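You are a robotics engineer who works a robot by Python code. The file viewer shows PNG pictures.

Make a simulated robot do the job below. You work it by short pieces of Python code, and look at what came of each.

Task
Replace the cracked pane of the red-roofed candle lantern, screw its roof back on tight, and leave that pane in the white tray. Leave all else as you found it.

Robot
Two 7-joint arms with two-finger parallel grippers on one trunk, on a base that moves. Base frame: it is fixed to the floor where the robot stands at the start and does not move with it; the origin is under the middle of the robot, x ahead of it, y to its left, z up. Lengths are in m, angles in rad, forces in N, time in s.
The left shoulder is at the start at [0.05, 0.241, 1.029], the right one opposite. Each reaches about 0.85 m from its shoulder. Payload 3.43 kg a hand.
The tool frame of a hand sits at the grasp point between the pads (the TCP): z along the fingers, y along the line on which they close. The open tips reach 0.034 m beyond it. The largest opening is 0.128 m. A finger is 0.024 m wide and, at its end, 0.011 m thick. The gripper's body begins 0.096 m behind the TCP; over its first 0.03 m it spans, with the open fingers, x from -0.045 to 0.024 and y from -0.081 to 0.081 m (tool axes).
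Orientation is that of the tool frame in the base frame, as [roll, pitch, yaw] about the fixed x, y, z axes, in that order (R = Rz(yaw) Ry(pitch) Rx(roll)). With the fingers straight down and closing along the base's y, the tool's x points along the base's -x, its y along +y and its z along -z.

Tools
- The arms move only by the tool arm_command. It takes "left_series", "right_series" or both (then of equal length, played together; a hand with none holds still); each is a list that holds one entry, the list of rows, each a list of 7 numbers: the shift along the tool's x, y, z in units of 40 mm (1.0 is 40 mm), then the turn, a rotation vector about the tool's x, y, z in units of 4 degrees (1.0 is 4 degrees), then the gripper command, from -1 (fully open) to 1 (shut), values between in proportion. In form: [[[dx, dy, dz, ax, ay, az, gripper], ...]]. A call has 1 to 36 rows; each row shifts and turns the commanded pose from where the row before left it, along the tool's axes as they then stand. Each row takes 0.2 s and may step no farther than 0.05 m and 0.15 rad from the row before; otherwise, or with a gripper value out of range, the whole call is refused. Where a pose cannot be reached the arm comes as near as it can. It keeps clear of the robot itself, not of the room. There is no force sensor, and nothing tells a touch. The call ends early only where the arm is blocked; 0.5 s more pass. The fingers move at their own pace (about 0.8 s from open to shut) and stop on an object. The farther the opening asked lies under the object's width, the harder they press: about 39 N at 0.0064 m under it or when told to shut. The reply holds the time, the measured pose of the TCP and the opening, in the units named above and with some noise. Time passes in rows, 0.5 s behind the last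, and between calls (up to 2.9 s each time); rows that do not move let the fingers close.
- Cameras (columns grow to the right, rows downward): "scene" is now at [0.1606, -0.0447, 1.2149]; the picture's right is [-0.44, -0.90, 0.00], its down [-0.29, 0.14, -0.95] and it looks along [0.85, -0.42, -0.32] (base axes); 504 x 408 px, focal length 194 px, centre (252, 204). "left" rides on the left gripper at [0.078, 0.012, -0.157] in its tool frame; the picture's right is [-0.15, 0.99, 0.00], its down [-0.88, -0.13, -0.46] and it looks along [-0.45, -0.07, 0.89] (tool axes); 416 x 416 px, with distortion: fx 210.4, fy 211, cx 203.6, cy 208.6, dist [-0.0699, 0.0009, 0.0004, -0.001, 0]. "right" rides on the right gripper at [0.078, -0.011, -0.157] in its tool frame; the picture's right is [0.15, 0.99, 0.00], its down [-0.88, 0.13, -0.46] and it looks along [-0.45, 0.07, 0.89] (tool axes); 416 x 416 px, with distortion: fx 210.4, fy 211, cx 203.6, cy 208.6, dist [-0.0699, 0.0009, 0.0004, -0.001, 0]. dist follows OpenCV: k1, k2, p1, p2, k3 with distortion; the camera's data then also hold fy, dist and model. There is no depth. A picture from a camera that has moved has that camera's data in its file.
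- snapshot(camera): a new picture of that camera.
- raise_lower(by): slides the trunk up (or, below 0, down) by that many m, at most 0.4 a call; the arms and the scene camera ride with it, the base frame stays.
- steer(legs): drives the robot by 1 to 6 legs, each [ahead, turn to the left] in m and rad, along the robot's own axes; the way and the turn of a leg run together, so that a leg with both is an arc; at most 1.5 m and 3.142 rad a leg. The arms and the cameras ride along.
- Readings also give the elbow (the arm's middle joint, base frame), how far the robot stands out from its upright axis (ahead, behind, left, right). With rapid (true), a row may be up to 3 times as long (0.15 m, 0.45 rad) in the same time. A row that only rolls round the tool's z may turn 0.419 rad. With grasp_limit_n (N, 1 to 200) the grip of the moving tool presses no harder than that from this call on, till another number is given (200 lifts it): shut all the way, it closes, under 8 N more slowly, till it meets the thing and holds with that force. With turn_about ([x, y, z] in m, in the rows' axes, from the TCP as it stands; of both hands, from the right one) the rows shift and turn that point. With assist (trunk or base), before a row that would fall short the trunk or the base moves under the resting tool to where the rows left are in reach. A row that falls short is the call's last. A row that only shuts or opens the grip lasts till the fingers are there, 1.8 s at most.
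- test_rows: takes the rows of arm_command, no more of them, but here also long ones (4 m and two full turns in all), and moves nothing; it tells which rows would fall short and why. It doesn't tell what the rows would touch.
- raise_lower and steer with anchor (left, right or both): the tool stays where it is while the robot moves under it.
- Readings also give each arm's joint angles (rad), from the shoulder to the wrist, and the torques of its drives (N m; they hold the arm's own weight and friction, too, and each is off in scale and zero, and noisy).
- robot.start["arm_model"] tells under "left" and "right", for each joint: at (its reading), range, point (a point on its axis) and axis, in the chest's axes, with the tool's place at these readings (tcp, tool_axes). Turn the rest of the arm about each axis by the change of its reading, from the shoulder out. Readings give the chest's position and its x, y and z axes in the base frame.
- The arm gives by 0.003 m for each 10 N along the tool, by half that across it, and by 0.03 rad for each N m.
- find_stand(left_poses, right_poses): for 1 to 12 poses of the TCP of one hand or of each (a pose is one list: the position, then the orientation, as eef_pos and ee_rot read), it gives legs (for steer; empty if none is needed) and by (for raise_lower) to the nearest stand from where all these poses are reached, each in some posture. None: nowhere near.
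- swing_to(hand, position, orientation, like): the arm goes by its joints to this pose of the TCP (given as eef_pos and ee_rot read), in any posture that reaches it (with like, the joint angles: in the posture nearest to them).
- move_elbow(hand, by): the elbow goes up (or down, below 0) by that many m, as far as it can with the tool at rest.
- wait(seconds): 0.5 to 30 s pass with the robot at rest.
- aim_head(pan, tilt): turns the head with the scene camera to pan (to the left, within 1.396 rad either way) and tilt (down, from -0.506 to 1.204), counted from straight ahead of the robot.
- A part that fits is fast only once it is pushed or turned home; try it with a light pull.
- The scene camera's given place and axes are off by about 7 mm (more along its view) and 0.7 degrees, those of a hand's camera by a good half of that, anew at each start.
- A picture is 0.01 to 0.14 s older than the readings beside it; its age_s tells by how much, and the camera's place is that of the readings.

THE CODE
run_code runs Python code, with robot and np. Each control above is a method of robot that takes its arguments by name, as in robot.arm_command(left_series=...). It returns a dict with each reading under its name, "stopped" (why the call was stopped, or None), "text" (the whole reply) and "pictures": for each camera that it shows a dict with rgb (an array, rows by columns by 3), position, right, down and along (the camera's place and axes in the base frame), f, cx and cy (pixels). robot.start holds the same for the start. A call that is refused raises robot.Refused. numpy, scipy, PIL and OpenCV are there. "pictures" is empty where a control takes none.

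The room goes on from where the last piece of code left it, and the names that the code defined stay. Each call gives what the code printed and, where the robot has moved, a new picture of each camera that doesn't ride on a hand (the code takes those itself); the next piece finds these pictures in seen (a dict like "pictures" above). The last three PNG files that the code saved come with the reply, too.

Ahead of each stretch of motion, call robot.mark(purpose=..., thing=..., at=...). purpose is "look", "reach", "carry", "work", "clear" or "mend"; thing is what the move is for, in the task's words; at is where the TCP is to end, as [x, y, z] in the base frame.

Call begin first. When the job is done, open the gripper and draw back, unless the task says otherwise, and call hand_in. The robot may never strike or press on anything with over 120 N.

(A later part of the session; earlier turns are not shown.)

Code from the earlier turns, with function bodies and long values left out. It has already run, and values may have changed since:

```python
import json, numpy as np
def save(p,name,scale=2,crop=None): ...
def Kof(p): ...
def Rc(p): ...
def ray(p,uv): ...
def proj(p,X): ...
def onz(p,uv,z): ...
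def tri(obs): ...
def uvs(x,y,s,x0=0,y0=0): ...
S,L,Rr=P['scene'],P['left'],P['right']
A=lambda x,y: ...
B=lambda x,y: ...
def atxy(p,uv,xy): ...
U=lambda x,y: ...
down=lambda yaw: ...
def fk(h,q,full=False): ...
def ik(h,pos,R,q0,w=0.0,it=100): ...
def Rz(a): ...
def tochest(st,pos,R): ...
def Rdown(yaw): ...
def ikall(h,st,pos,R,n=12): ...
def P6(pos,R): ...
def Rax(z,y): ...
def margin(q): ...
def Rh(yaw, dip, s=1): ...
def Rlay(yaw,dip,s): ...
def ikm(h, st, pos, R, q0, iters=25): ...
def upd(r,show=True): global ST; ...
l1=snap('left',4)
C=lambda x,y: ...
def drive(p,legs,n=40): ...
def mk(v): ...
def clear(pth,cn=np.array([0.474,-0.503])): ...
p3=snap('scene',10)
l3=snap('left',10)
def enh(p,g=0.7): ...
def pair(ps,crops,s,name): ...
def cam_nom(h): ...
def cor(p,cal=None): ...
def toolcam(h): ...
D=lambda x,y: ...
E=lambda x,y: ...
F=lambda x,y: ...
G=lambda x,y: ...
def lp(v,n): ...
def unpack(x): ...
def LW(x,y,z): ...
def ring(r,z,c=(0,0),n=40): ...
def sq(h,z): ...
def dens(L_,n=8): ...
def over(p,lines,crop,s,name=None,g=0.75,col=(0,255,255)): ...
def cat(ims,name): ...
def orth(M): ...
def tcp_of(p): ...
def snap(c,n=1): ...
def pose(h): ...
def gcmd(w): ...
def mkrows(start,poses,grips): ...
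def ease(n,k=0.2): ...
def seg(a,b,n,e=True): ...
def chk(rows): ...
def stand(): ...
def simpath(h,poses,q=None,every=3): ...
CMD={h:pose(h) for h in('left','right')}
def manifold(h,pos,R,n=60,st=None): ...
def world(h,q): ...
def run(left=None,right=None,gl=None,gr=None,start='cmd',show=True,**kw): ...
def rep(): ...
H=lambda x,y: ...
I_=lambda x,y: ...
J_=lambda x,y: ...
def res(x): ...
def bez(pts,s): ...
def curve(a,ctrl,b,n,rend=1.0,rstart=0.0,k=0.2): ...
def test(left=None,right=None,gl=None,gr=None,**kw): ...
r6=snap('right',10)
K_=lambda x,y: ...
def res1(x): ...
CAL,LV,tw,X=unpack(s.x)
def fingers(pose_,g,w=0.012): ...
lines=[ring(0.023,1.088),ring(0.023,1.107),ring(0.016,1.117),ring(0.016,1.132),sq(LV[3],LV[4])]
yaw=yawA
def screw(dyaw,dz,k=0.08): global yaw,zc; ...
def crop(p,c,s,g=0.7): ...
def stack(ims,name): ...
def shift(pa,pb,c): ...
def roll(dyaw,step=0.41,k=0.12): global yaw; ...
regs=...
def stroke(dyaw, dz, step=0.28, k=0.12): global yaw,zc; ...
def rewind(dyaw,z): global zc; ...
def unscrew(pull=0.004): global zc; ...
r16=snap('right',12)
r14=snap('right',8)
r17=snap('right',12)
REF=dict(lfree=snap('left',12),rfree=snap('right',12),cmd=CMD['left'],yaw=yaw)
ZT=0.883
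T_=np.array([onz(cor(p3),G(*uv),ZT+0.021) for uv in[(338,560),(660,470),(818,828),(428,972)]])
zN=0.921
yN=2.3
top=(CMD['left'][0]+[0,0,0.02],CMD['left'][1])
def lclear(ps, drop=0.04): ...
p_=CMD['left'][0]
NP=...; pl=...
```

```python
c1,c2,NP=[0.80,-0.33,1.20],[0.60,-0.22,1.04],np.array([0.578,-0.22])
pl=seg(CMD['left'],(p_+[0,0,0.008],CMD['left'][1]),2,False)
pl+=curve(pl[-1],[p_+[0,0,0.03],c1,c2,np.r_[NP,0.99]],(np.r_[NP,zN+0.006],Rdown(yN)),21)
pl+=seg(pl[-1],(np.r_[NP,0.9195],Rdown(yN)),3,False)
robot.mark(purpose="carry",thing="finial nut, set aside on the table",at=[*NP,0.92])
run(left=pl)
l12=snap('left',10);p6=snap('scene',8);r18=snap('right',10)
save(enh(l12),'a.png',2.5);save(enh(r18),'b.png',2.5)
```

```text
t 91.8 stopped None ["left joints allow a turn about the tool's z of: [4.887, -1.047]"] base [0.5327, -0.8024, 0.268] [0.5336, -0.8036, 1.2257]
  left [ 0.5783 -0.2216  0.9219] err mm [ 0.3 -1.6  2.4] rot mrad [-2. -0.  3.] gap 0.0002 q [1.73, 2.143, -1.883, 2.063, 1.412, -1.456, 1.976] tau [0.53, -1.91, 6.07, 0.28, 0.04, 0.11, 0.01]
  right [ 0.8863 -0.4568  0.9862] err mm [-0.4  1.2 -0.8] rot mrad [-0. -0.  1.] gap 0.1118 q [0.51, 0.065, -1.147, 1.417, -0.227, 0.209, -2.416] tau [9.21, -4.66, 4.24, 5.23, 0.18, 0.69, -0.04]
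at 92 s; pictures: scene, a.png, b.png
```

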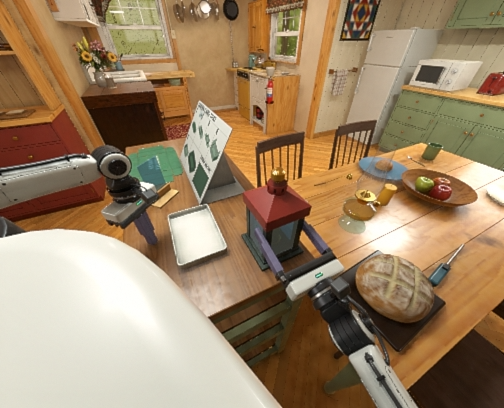

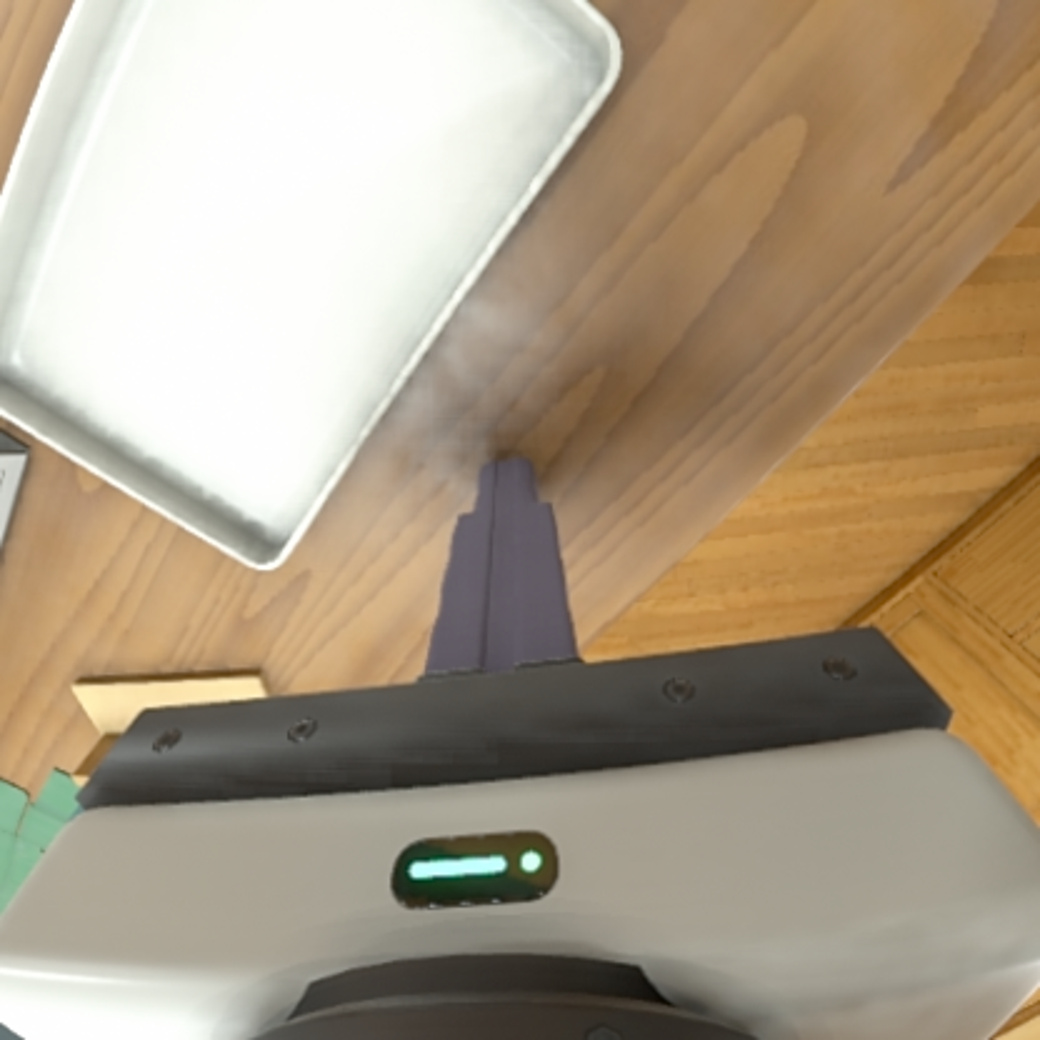

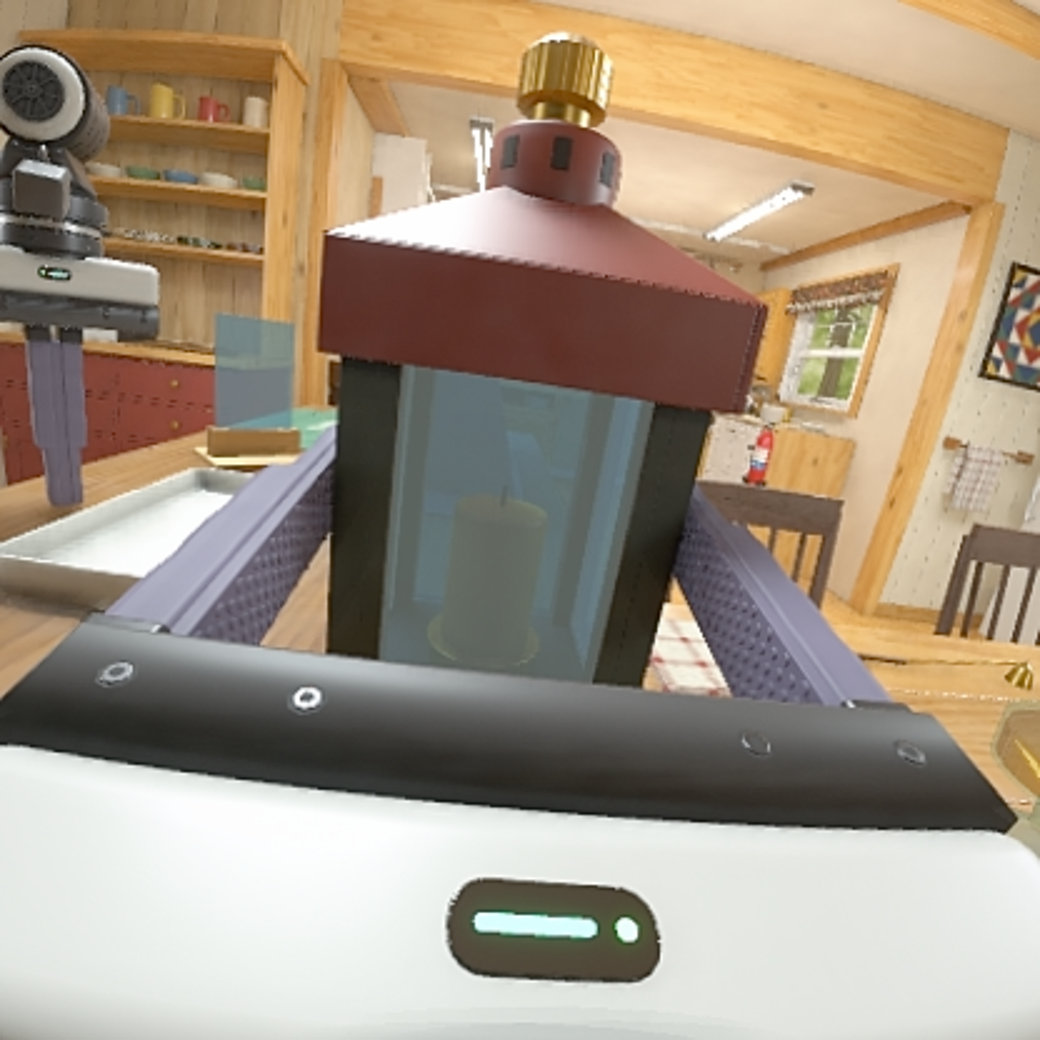

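```python
r18=snap('right',16)
cat([crop(p,(190,5,265,75),6) for p in(r6,r14,r17)],'a.png');crop(r18,(190,5,265,75),14).save('b.png')
for n in('skirtL','skirtR','tray','candle','bg2','stand'): print(n,shift(r17,r18,regs[n]),shift(r6,r18,regs[n]))
p6=snap('scene',12);cat([crop(p3,(255,160,300,205),12),crop(p6,(255,160,300,205),12)],'c.png')
print(shift(p3,p6,(242,186,315,226)))
```

```text
skirtL (array([ 0.6 , -0.13]), 0.988) (array([ 0.49, -0.09]), 0.987)
skirtR (array([0.11, 0.32]), 0.991) (array([0.52, 0.22]), 0.975)
tray (array([0.48, 0.27]), 0.943) (array([0.64, 0.35]), 0.944)
candle (array([-0.25, -0.15]), 0.987) (array([-0.27, -0.12]), 0.99)
bg2 (array([0.61, 0.28]), 0.99) (array([0.62, 0.11]), 0.992)
stand (array([ 0.02, -0.22]), 0.976) (array([ 0.15, -0.16]), 0.978)
(array([ 0.29, -0.56]), 0.982)
at 92 s; pictures: a.png, b.png, c.png
```

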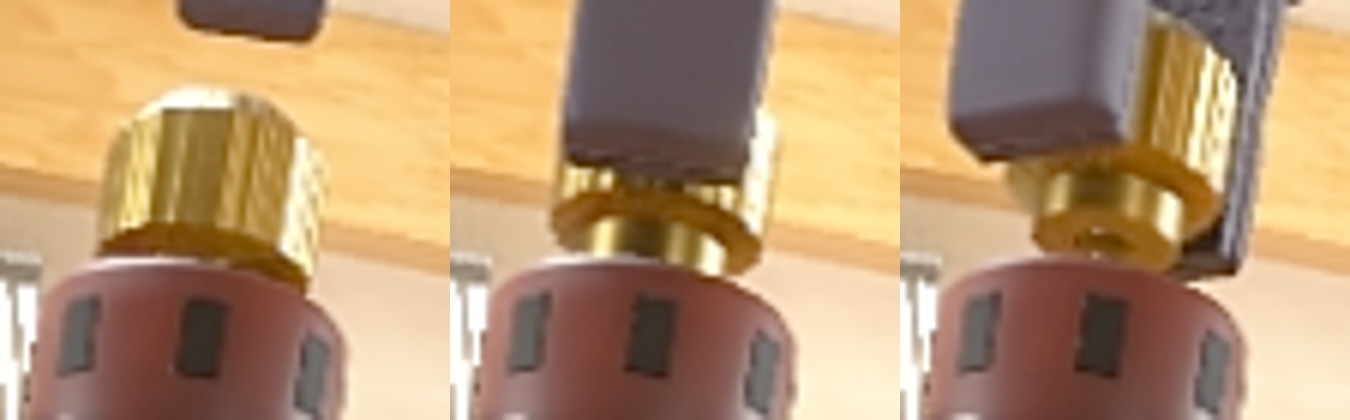

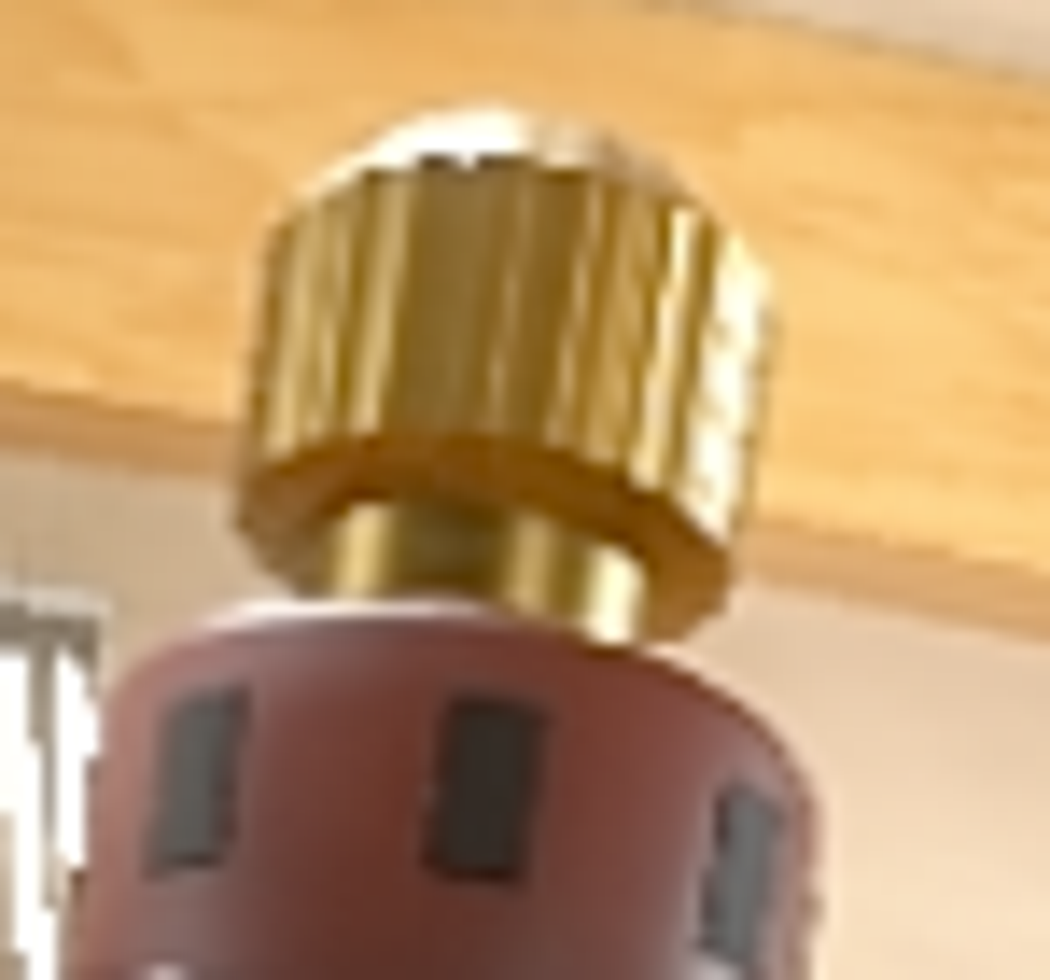

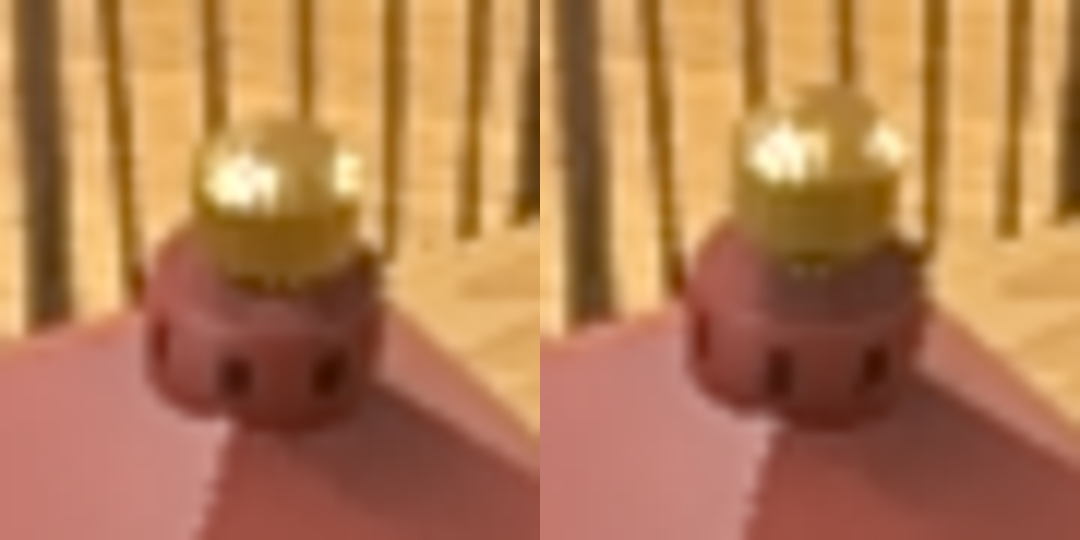

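```python
AX=np.array([0.8900,-0.4075]); yP=np.pi/2+LV[2]
robot.mark(purpose="mend",thing="finial nut, still on its stud",at=[*AX,1.152])
a=CMD['left']
pl=curve(a,[np.r_[NP,1.0],[0.64,-0.20,1.05],[0.80,-0.29,1.22],np.r_[AX+[-0.01,0.008],1.235]],(np.r_[AX,1.175],Rdown(yP)),24)
pl+=seg(pl[-1],(np.r_[AX,1.151],Rdown(yP)),4)
for p,R in pl: print((p-np.r_[AX,0]).round(3),end=' ')
simpath('left',pl,every=4);t=test(left=pl)
```

```text
[-0.312  0.188  0.926] [-0.311  0.188  0.937] [-0.307  0.188  0.954] [-0.299  0.188  0.974] [-0.286  0.187  0.996] [-0.272  0.184  1.016] [-0.257  0.18   1.035] [-0.24   0.174  1.053] [-0.224  0.167  1.071] [-0.207  0.16   1.088] [-0.19   0.151  1.104] [-0.172  0.141  1.119] [-0.155  0.131  1.134] [-0.137  0.12   1.147] [-0.12   0.108  1.16 ] [-0.102  0.095  1.172] [-0.084  0.081  1.183] [-0.066  0.066  1.192] [-0.048  0.05   1.199] [-0.031  0.032  1.202] [-0.015  0.017  1.199] [-0.006  0.006  1.191] [-0.001  0.001  1.181] [0.    0.    1.175] [0.   0.   1.17] [0.    0.    1.163] [0.    0.    1.156] [0.    0.    1.151] 0 [ 1.73  2.14 -1.87  2.06  1.42 -1.47  1.96] 0.0 [ 0.3  -0.34  1.2 ]
4 [ 1.76  2.06 -1.66  2.06  1.53 -1.68  1.91] 0.0 [ 0.32 -0.32  1.2 ]
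8 [ 1.81  1.82 -1.49  2.01  1.65 -1.88  1.95] 0.0 [ 0.38 -0.28  1.21]
12 [ 1.93  1.53 -1.46  1.92  1.76 -2.01  2.03] 0.0 [ 0.47 -0.25  1.24]
16 [ 2.11  1.23 -1.59  1.77  1.86 -2.    2.05] 0.0 [ 0.54 -0.25  1.29]
20 [ 2.08  0.95 -1.59  1.64  1.9  -1.94  2.04] 0.0 [ 0.62 -0.28  1.32]
24 [ 2.02  0.92 -1.6   1.67  1.88 -1.86  2.02] 0.0 [ 0.63 -0.28  1.31]
27 [ 1.99  0.94 -1.62  1.7   1.86 -1.83  2.03] 0.0 [ 0.63 -0.28  1.31]
left (28, np.float64(0.025), np.float64(0.039))
every row is in reach
at 92 s; pictures: scene
```

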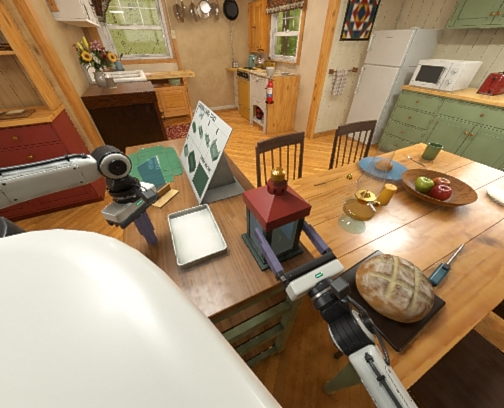

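```python
run(left=pl,gl=[1.0]*4+[gcmd(0.052)]*(len(pl)-4))
yaw=yP;zc=1.151
l13=snap('left',10);r19=snap('right',10)
cat([over(r19,lines,(180,0,280,90),6),over(l13,lines,(145,125,260,240),5)],'a.png')
```

```text
t 97.7 stopped None ["left joints allow a turn about the tool's z of: [5.061, -1.047]"] base [0.5327, -0.8024, 0.268] [0.5335, -0.8031, 1.2261]
  left [ 0.8915 -0.4068  1.1526] err mm [1.5 0.7 1.6] rot mrad [-2.  4.  9.] gap 0.0521 q [2.091, 0.929, -1.751, 1.698, 1.911, -1.772, 2.018] tau [12.35, -2.19, 5.91, -1.51, 0.09, -0.01, 0.0]
  right [ 0.8865 -0.4569  0.9862] err mm [-0.2  1.1 -0.8] rot mrad [-1.  1. -0.] gap 0.1118 q [0.508, 0.065, -1.145, 1.417, -0.229, 0.209, -2.417] tau [9.71, -4.9, 3.9, 5.41, 0.15, 0.88, 0.0]
at 98 s; pictures: scene, a.png
```

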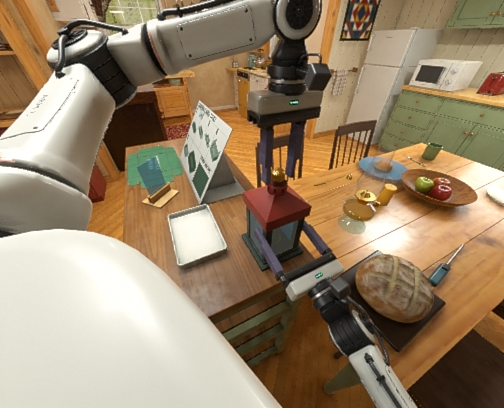

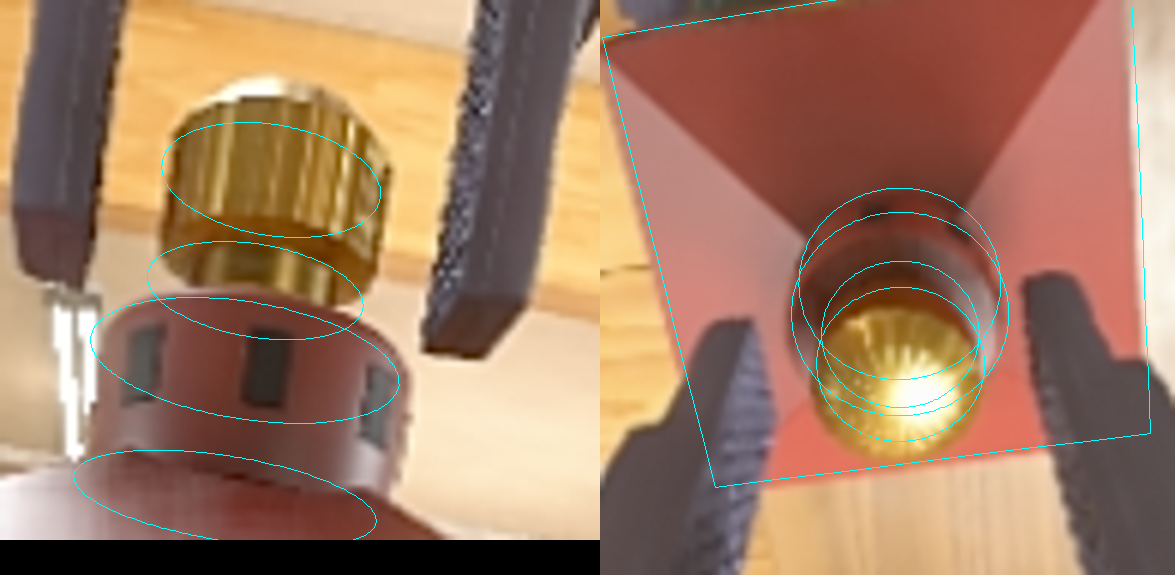

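```python
ps=[CMD['left']]+seg(CMD['left'],(np.r_[AX,zc+0.009],Rdown(yaw)),4,False)
run(left=ps,gl=1.0);zc+=0.009
l14=snap('left',10);r20=snap('right',16)
crop(r20,(185,0,270,70),13).save('a.png');print(shift(r19,r20,regs['skirtL']),shift(r19,r20,regs['tray']))
```

```text
t 99.4 stopped None ["left joints allow a turn about the tool's z of: [5.061, -1.047]"] base [0.5328, -0.8024, 0.268] [0.5336, -0.8031, 1.2262]
  left [ 0.8908 -0.4069  1.1606] err mm [0.8 0.6 0.6] rot mrad [-2.  3. 11.] gap 0.0305 q [2.101, 0.922, -1.742, 1.684, 1.92, -1.787, 2.016] tau [12.23, -3.23, 6.04, -2.25, 0.09, -0.01, 0.0]
  right [ 0.8866 -0.457   0.9862] err mm [-0.1  1.  -0.8] rot mrad [-0.  1. -0.] gap 0.1118 q [0.508, 0.063, -1.145, 1.415, -0.229, 0.211, -2.417] tau [9.78, -4.77, 3.15, 5.5, 0.14, 0.9, 0.07]
(array([-0.  ,  0.01]), 0.999) (array([-0.12,  0.06]), 0.999)
at 99 s; pictures: scene, a.png
```

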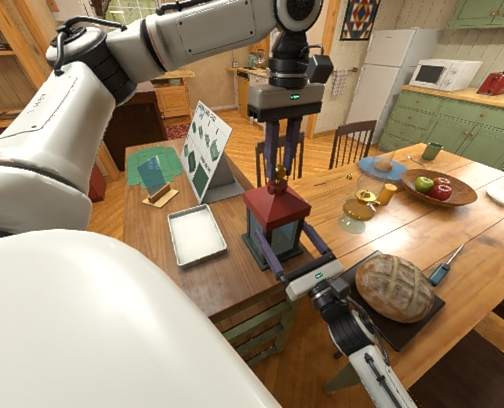

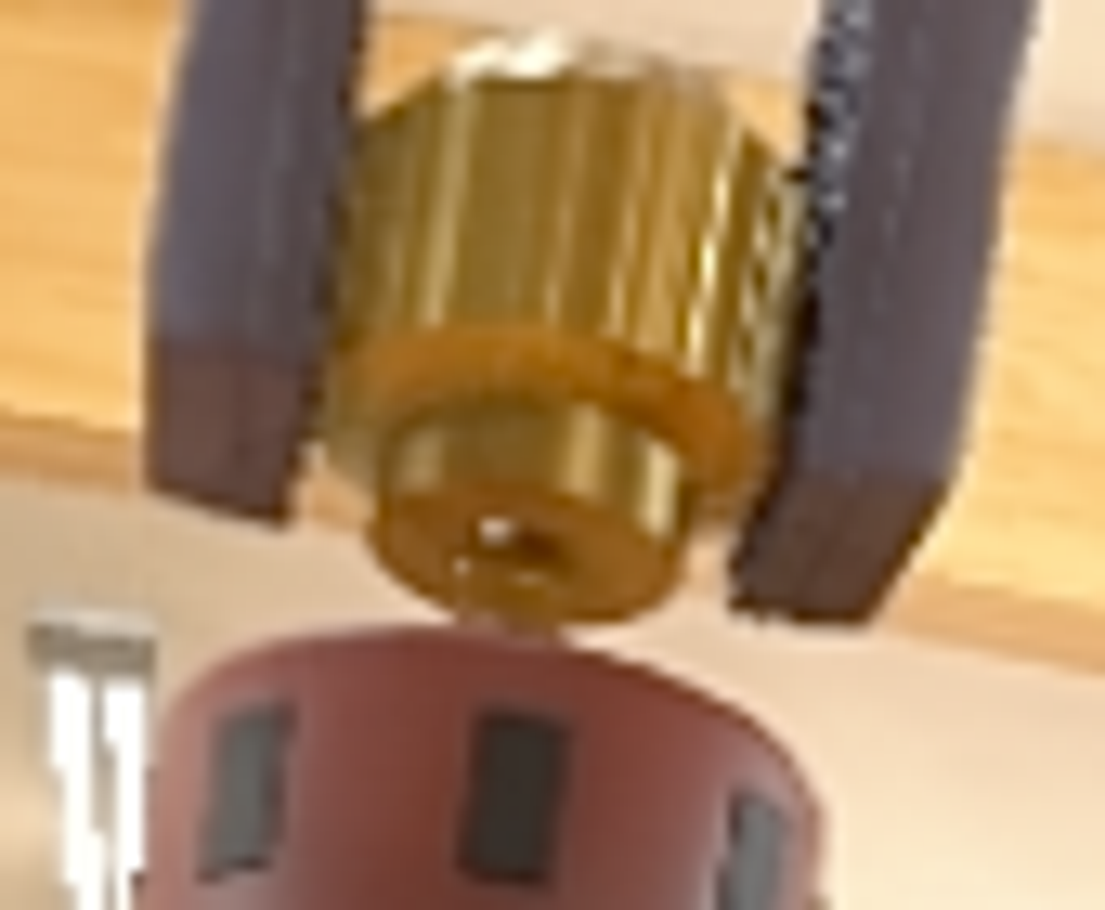

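```python
ps=seg(CMD['left'],(np.r_[AX,zc+0.010],Rdown(yaw)),4,False)
run(left=ps,gl=1.0);zc+=0.010
l15=snap('left',10);r21=snap('right',16)
crop(r21,(185,0,270,70),13).save('a.png');print(shift(r19,r21,regs['skirtL']),shift(r19,r21,regs['tray']))
p7=snap('scene',12);crop(p7,(255,150,305,205),14).save('b.png')
```

```text
t 100.5 stopped None ["left joints allow a turn about the tool's z of: [5.061, -1.047]"] base [0.5327, -0.8024, 0.268] [0.5336, -0.8032, 1.2261]
  left [ 0.8903 -0.4095  1.1719] err mm [ 0.3 -2.   1.9] rot mrad [-2.  3. 11.] gap 0.0305 q [2.114, 0.911, -1.73, 1.667, 1.932, -1.81, 2.014] tau [12.62, -3.28, 6.02, -2.38, 0.12, -0.08, 0.02]
  right [ 0.8867 -0.4571  0.9862] err mm [-0.1  0.9 -0.8] rot mrad [-1.  1. -1.] gap 0.1119 q [0.508, 0.065, -1.145, 1.417, -0.229, 0.209, -2.417] tau [8.47, -5.99, 4.03, 5.47, -0.08, 0.67, -0.34]
(array([-0.08, -0.04]), 0.998) (array([-0.23,  0.05]), 0.998)
at 101 s; pictures: scene, a.png, b.png
```

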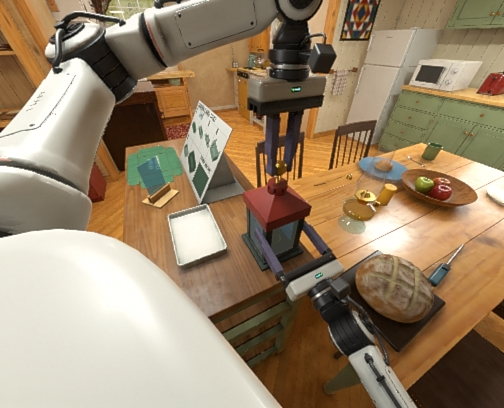

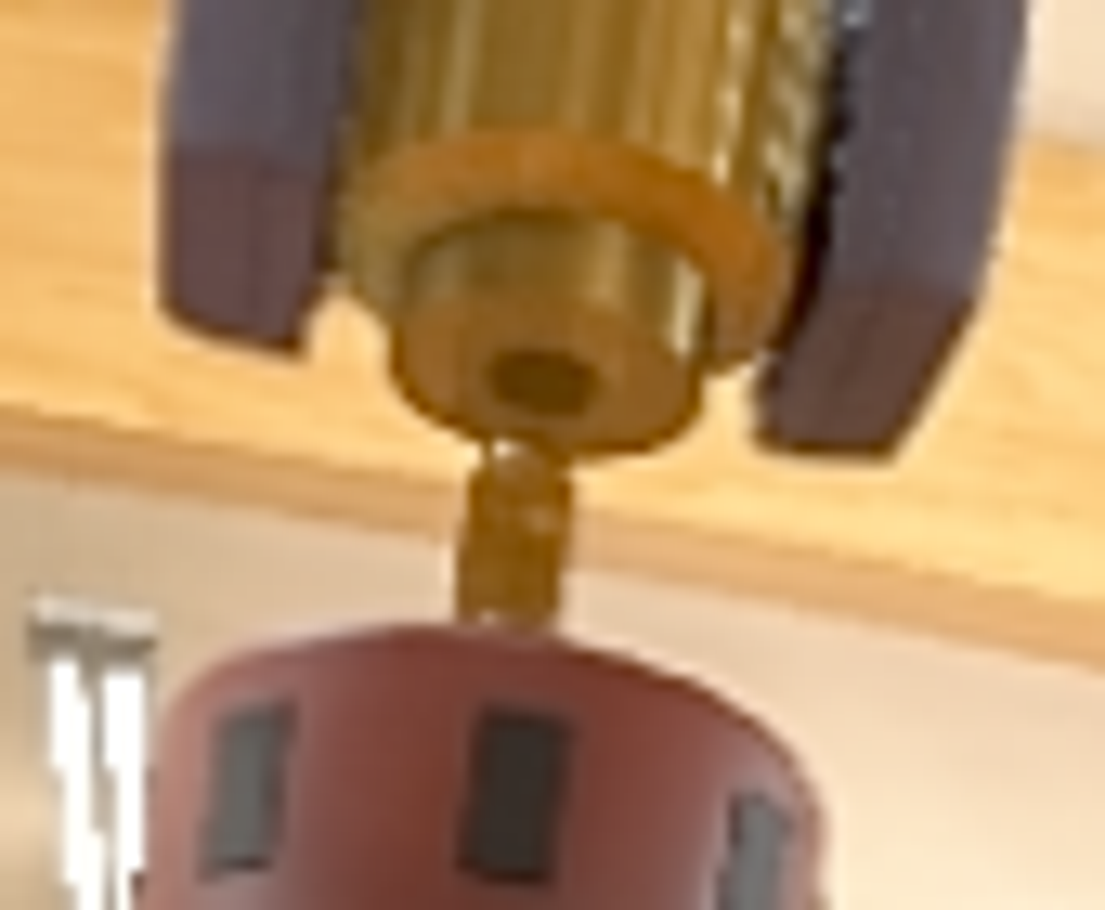

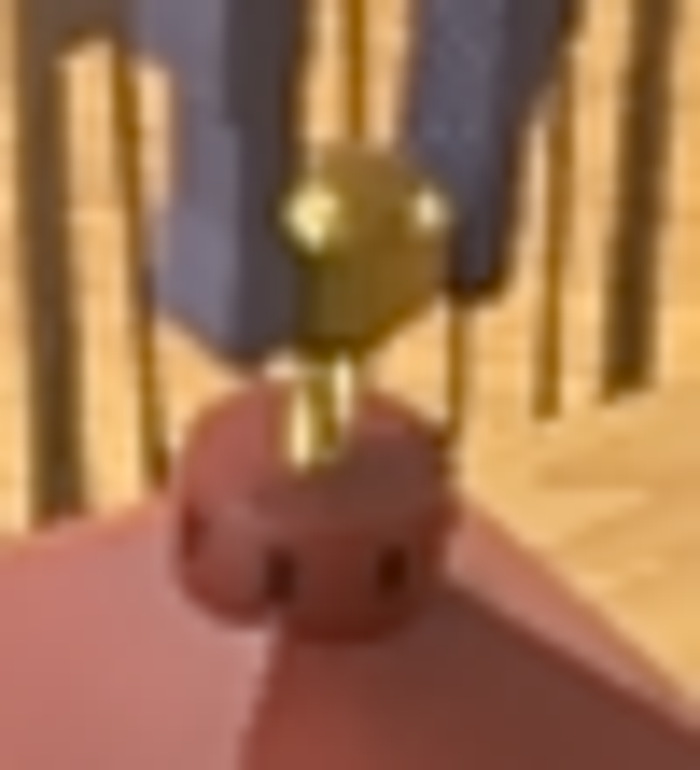

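```python
REF['r_above']=r21;REF['l_above']=l15;REF['r_on']=r20;REF['l_on']=l14
p_=CMD['left'][0];NP=np.array([0.572,-0.22])
pl=seg(CMD['left'],(p_+[0,0,0.005],CMD['left'][1]),1,False)
pl+=curve(pl[-1],[p_+[0,0,0.025],[0.80,-0.33,1.205],[0.60,-0.22,1.03],np.r_[NP,0.985]],(np.r_[NP,zN+0.005],Rdown(yP)),21)
pl+=seg(pl[-1],(np.r_[NP,0.9185],Rdown(yP)),3,False)
for p,R in pl[:9]: print((p-np.r_[AX,0]).round(3),end=' ')
t=test(left=pl)
if 'every row' in t['text']:
    robot.mark(purpose="carry",thing="finial nut, set aside on the table",at=[*NP,0.92])
    run(left=pl)
    l16=snap('left',10);r22=snap('right',12);p8=snap('scene',10)
    save(enh(l16),'a.png',5,(120,110,290,270));save(enh(r22),'b.png',8,(0,130,80,240));crop(p8,(130,215,180,265),14).save('c.png')
```

```text
[0.    0.    1.175] [-0.003  0.003  1.18 ] [-0.014  0.011  1.183] [-0.03   0.023  1.182] [-0.051  0.037  1.176] [-0.072  0.052  1.168] [-0.092  0.065  1.158] [-0.113  0.078  1.147] [-0.133  0.091  1.135] left (25, np.float64(0.0267), np.float64(0.0))
every row is in reach
t 105.8 stopped None ["left joints allow a turn about the tool's z of: [4.189, -1.745]"] base [0.5327, -0.8024, 0.268] [0.5335, -0.8031, 1.226]
  left [ 0.5721 -0.2222  0.9192] err mm [ 0.1 -2.2  0.7] rot mrad [-1.  2. 10.] gap 0.0305 q [1.679, 2.152, -1.866, 2.068, 1.419, -1.422, 1.178] tau [0.27, -0.72, 6.35, 0.67, 0.02, 0.12, 0.0]
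  right [ 0.8867 -0.4571  0.9862] err mm [-0.1  0.9 -0.8] rot mrad [-0.  1. -1.] gap 0.1118 q [0.508, 0.065, -1.145, 1.417, -0.229, 0.209, -2.416] tau [9.0, -5.45, 3.46, 5.32, 0.06, 0.97, -0.07]
at 106 s; pictures: scene, a.png, b.png, c.png
```

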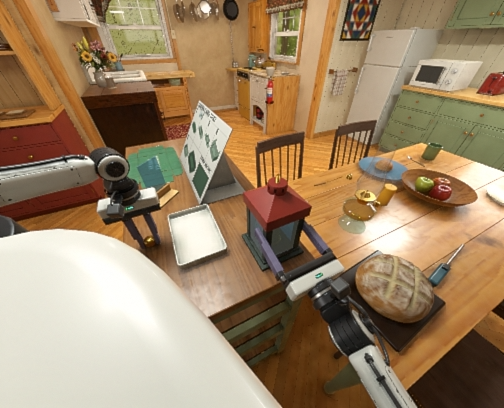

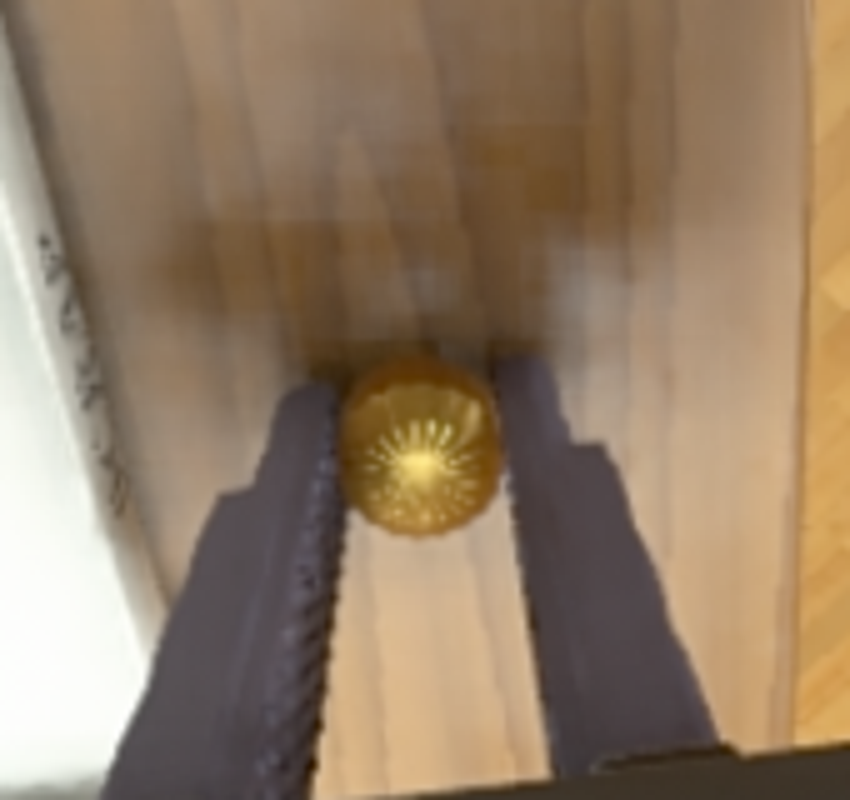

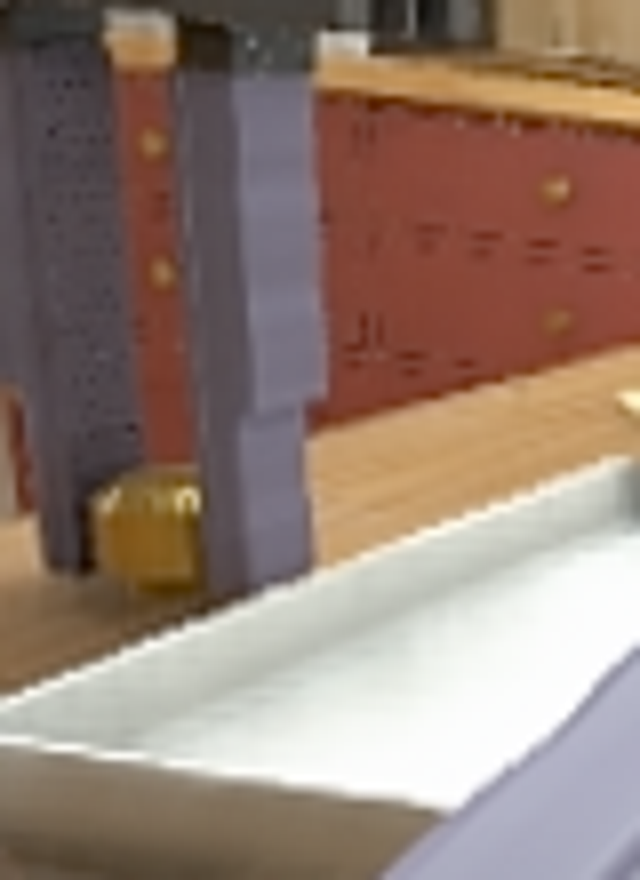

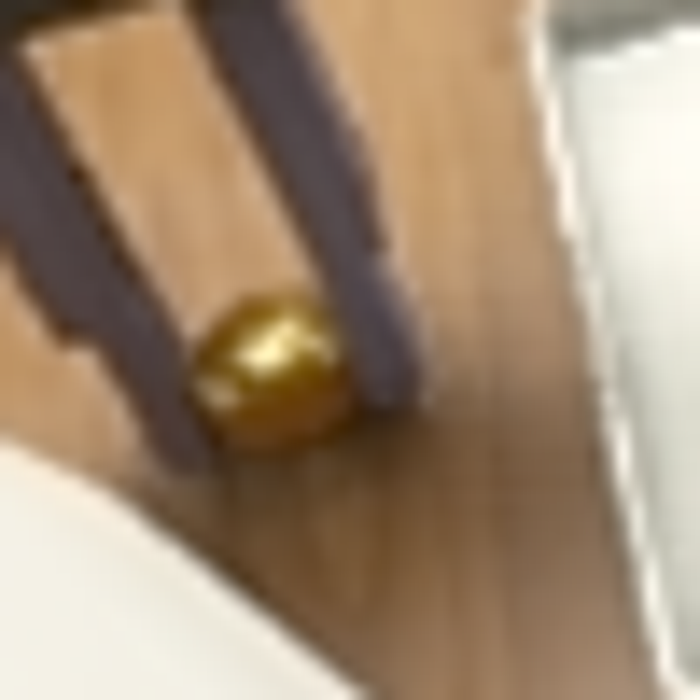

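```python
run(left=seg(CMD['left'],(np.r_[NP,0.9155],Rdown(yP)),2,False))
l17=snap('left',10);r23=snap('right',12)
print('hand in right cam',shift(r22,r23,(0,135,45,200)),'table in left cam',shift(l16,l17,(60,20,140,200)),'nut',shift(l16,l17,(185,180,225,220)))
print(proj(cor(r23),[[*NP,0.92],[*NP,0.917]]))
```

```text
t 106.4 stopped None ["left joints allow a turn about the tool's z of: [4.189, -1.745]"] base [0.5327, -0.8024, 0.268] [0.5336, -0.8032, 1.2261]
  left [ 0.5729 -0.2228  0.9165] err mm [ 0.9 -2.8  1. ] rot mrad [-2.  2.  8.] gap 0.0305 q [1.677, 2.15, -1.874, 2.066, 1.415, -1.414, 1.18] tau [-0.38, -1.26, 5.61, 0.65, -0.01, 0.14, 0.01]
  right [ 0.8867 -0.4572  0.9862] err mm [-0.   0.8 -0.8] rot mrad [ 0.  1. -1.] gap 0.1118 q [0.506, 0.065, -1.145, 1.417, -0.229, 0.211, -2.417] tau [9.85, -5.53, 2.76, 5.61, 0.14, 0.8, 0.04]
hand in right cam (array([0.08, 0.71]), 0.972) table in left cam (array([-1.35, -0.54]), 0.999) nut (array([-0.02,  0.01]), 0.999)
[[ 20.7403 183.7249]
 [ 20.8974 185.2896]]
at 106 s; pictures: scene
```

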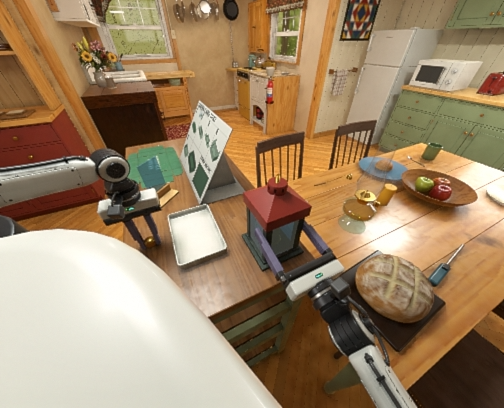

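```python
pz=(np.r_[NP,0.9143],Rdown(yP))
robot.mark(purpose="clear",thing="finial nut, set aside on the table",at=[*NP,0.97])
run(left=[pz,pz,pz],gl=[1.0,1.0,gcmd(0.05)])
l18=snap('left',10);r24=snap('right',12)
print('hand in right cam',shift(r23,r24,(0,100,60,135)),'table in left cam',shift(l17,l18,(60,20,140,200)),'nut',shift(l17,l18,(192,185,217,218)))
cat([crop(l18,(150,150,260,250),6),crop(r24,(0,170,60,225),11)],'a.png')
REF['l_nut_table']=l18;REF['nut_cmd']=pz
```

```text
t 107.5 stopped None ["left joints allow a turn about the tool's z of: [4.189, -1.745]"] base [0.5327, -0.8024, 0.268] [0.5336, -0.8032, 1.226]
  left [ 0.5718 -0.2231  0.9151] err mm [-0.2 -3.1  0.8] rot mrad [-1.  3.  9.] gap 0.0506 q [1.676, 2.152, -1.88, 2.065, 1.414, -1.405, 1.178] tau [0.05, -1.22, 5.9, 0.7, 0.02, 0.03, 0.11]
  right [ 0.8868 -0.4571  0.9862] err mm [ 0.   0.9 -0.8] rot mrad [-0.  2. -0.] gap 0.1118 q [0.508, 0.065, -1.145, 1.417, -0.229, 0.209, -2.416] tau [8.47, -5.47, 3.58, 5.6, -0.01, 0.99, -0.17]
hand in right cam (array([-0.3 ,  1.09]), 0.987) table in left cam (array([-1.97, -0.86]), 0.999) nut (array([-0.85,  0.72]), 0.942)
at 108 s; pictures: scene, a.png
```

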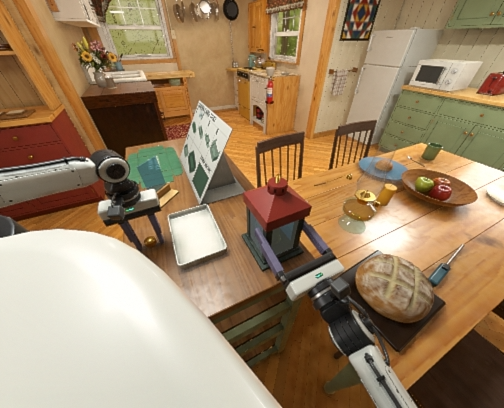

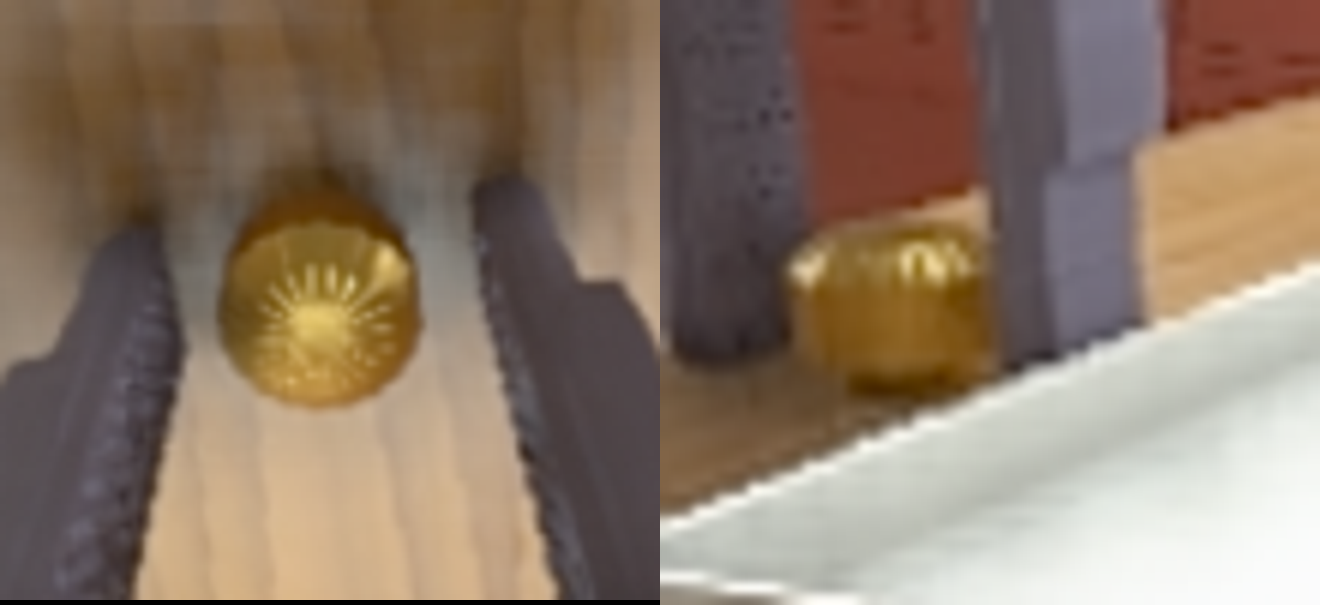

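```python
ZT=0.880
a=CMD['left']; zR=1.126
pl=seg(a,(a[0]+[0,0,0.03],a[1]),3)
pl=curve(a,[np.r_[NP,1.0],np.r_[NP+[0,0],1.0],[0.66,-0.21,1.05],[0.81,-0.30,1.215],np.r_[AX+[-0.008,0.006],1.215]],(np.r_[AX,1.158],Rdown(yP)),23)
pl+=seg(pl[-1],(np.r_[AX,zR],Rdown(yP)),4)
for p,R in pl: print((p-np.r_[AX,0]).round(3),end=' ')
RP=np.array([0.892,-0.236])
up=seg(pl[-1],(np.r_[AX,1.245],Rdown(yP)),4)+seg((np.r_[AX,1.245],Rdown(yP)),(np.r_[RP,1.24],Rdown(yP)),2)+seg((np.r_[RP,1.24],Rdown(yP)),(np.r_[RP,0.977],Rdown(yP)),3)
simpath('left',pl+up,every=3);t=test(left=pl+up)
```

```text
[-0.318  0.188  0.921] [-0.318  0.188  0.934] [-0.317  0.188  0.952] [-0.312  0.187  0.975] [-0.299  0.186  0.998] [-0.281  0.182  1.017] [-0.263  0.177  1.035] [-0.244  0.17   1.052] [-0.225  0.163  1.068] [-0.205  0.154  1.084] [-0.186  0.145  1.099] [-0.167  0.134  1.113] [-0.148  0.123  1.127] [-0.129  0.111  1.14 ] [-0.11   0.098  1.153] [-0.09   0.084  1.164] [-0.071  0.069  1.174] [-0.052  0.053  1.181] [-0.033  0.035  1.185] [-0.017  0.018  1.183] [-0.006  0.007  1.175] [-0.001  0.001  1.165] [0.    0.    1.158] [0.    0.    1.151] [0.    0.    1.142] [0.    0.    1.133] [0.    0.    1.126] 0 [ 1.68  2.15 -1.86  2.06  1.42 -1.42  1.16] 0.0 [ 0.3  -0.34  1.2 ]
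3 [ 1.69  2.15 -1.68  2.08  1.51 -1.59  1.17] 0.0 [ 0.3  -0.34  1.21]
6 [ 1.72  1.98 -1.52  2.06  1.61 -1.77  1.33] 0.0 [ 0.34 -0.3   1.21]
9 [ 1.76  1.75 -1.41  2.02  1.69 -1.89  1.52] 0.0 [ 0.4  -0.27  1.22]
12 [ 1.8   1.51 -1.35  1.93  1.76 -1.99  1.7 ] 0.0 [ 0.47 -0.25  1.24]
15 [ 1.95  1.27 -1.45  1.82  1.82 -2.01  1.85] 0.0 [ 0.54 -0.25  1.27]
18 [ 1.96  1.04 -1.45  1.7   1.85 -1.99  1.97] 0.0 [ 0.61 -0.27  1.29]
21 [ 1.91  0.93 -1.47  1.68  1.83 -1.91  2.04] 0.0 [ 0.64 -0.28  1.3 ]
24 [ 1.87  0.95 -1.49  1.72  1.8  -1.87  2.05] 0.0 [ 0.64 -0.28  1.29]
27 [ 1.89  0.94 -1.48  1.7   1.81 -1.89  2.05] 0.0 [ 0.64 -0.28  1.29]
30 [ 2.14  0.83 -1.58  1.49  1.95 -2.01  1.98] 0.0 [ 0.64 -0.3   1.35]
33 [ 2.07  1.02 -1.8   1.24  1.75 -1.83  1.45] 0.0 [ 0.6  -0.27  1.31]
35 [ 1.77  1.11 -1.9   1.39  1.69 -1.44  1.5 ] 0.0 [ 0.59 -0.26  1.25]
left (36, np.float64(0.0887), np.float64(0.0))
every row is in reach
at 108 s; pictures: scene
```

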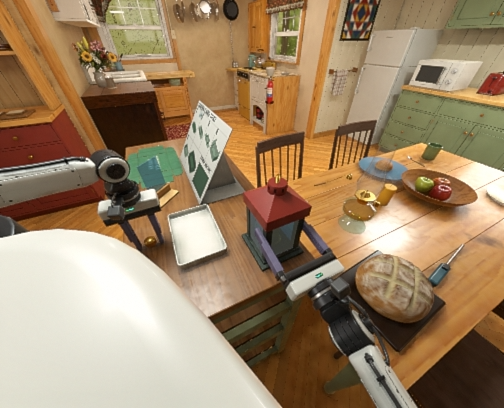

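```python
robot.mark(purpose="reach",thing="red roof, by its chimney",at=[*AX,zR])
run(left=pl,gl=[gcmd(0.05)]*4+[gcmd(0.066)]*(len(pl)-4))
l19=snap('left',10);r25=snap('right',12)
cat([over(r25,lines[:2]+lines[4:],(165,10,285,110),5),over(l19,lines[:2]+lines[4:],(145,125,260,240),5)],'a.png')
```

```text
t 113.2 stopped None ["left joints allow a turn about the tool's z of: [5.061, -0.873]"] base [0.5327, -0.8024, 0.268] [0.5336, -0.8031, 1.2265]
  left [ 0.8908 -0.4084  1.1283] err mm [ 0.8 -0.9  2.3] rot mrad [ 1.  2. 10.] gap 0.0667 q [1.955, 0.956, -1.641, 1.744, 1.833, -1.775, 2.047] tau [12.02, -1.65, 6.67, -1.51, 0.13, 0.01, -0.05]
  right [ 0.8853 -0.4578  0.9874] err mm [-1.4  0.2  0.4] rot mrad [ 1.  2. -2.] gap 0.1118 q [0.504, 0.063, -1.143, 1.415, -0.229, 0.211, -2.419] tau [8.85, -5.36, 3.92, 5.83, 0.08, 0.6, -0.16]
at 113 s; pictures: scene, a.png
```

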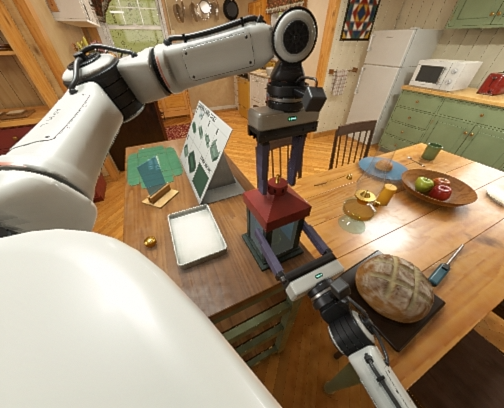

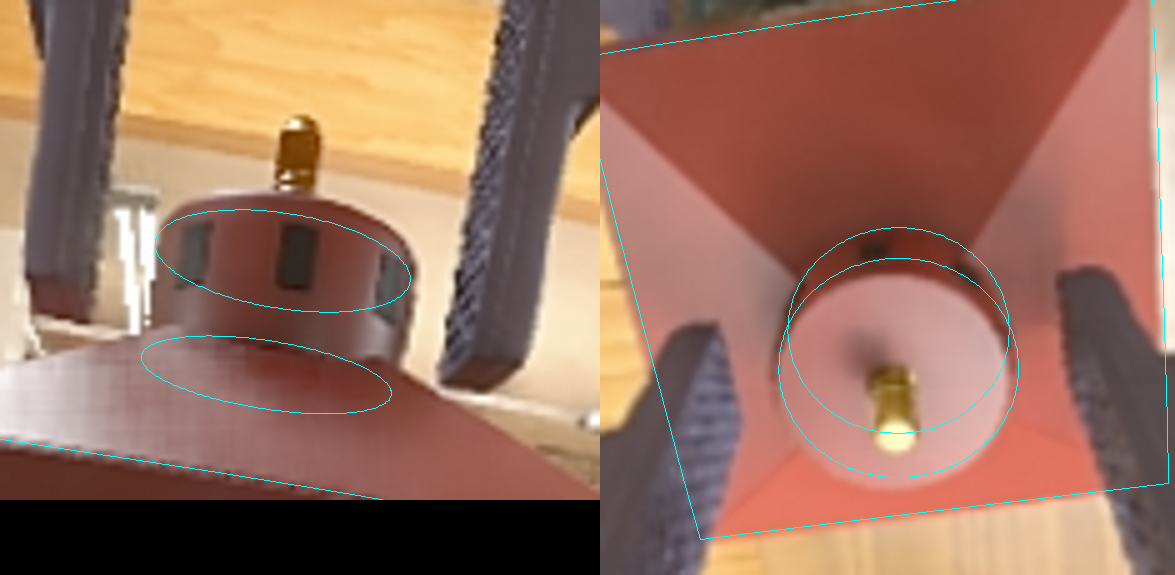

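```python
robot.mark(purpose="carry",thing="red roof, lifted off",at=[*RP,0.977])
run(left=[CMD['left']],gl=1.0)
REF['l_roof_seated']=snap('left',10);REF['r_roof_seated']=snap('right',12);REF['roof_cmd']=CMD['left']
run(left=seg(CMD['left'],(np.r_[AX,zR+0.045],Rdown(yP)),7))
l20=snap('left',10);r26=snap('right',12);p9=snap('scene',10)
save(enh(r26),'a.png',5,(105,0,330,200));crop(p9,(230,140,325,275),8).save('b.png')
```

```text
t 114.5 stopped None ["left joints allow a turn about the tool's z of: [5.061, -0.873]"] base [0.5327, -0.8024, 0.268] [0.5335, -0.8032, 1.2264]
  left [ 0.8904 -0.4088  1.1287] err mm [ 0.4 -1.3  2.7] rot mrad [ 1.  3. 10.] gap 0.0466 q [1.955, 0.956, -1.639, 1.744, 1.833, -1.775, 2.047] tau [12.17, -1.84, 6.28, -1.38, 0.13, 0.1, 0.02]
  right [ 0.8854 -0.4578  0.9874] err mm [-1.3  0.2  0.4] rot mrad [ 0.  2. -2.] gap 0.1118 q [0.504, 0.063, -1.143, 1.415, -0.229, 0.211, -2.417] tau [9.68, -5.23, 3.29, 5.99, 0.11, 0.56, 0.02]
t 116.2 stopped None ["left joints allow a turn about the tool's z of: [5.061, -1.047]"] base [0.5327, -0.8024, 0.268] [0.5336, -0.8032, 1.2264]
  left [ 0.8914 -0.4089  1.1715] err mm [ 1.4 -1.4  0.5] rot mrad [1. 0. 9.] gap 0.0466 q [2.014, 0.916, -1.592, 1.667, 1.88, -1.871, 2.037] tau [12.79, -2.67, 6.51, -1.36, 0.08, -0.05, 0.04]
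  right [ 0.8855 -0.4578  0.9873] err mm [-1.3  0.2  0.3] rot mrad [ 0.  2. -1.] gap 0.1118 q [0.506, 0.063, -1.143, 1.415, -0.229, 0.211, -2.417] tau [10.52, -5.03, 2.29, 5.32, 0.18, 0.87, 0.15]
at 116 s; pictures: scene, a.png, b.png
```

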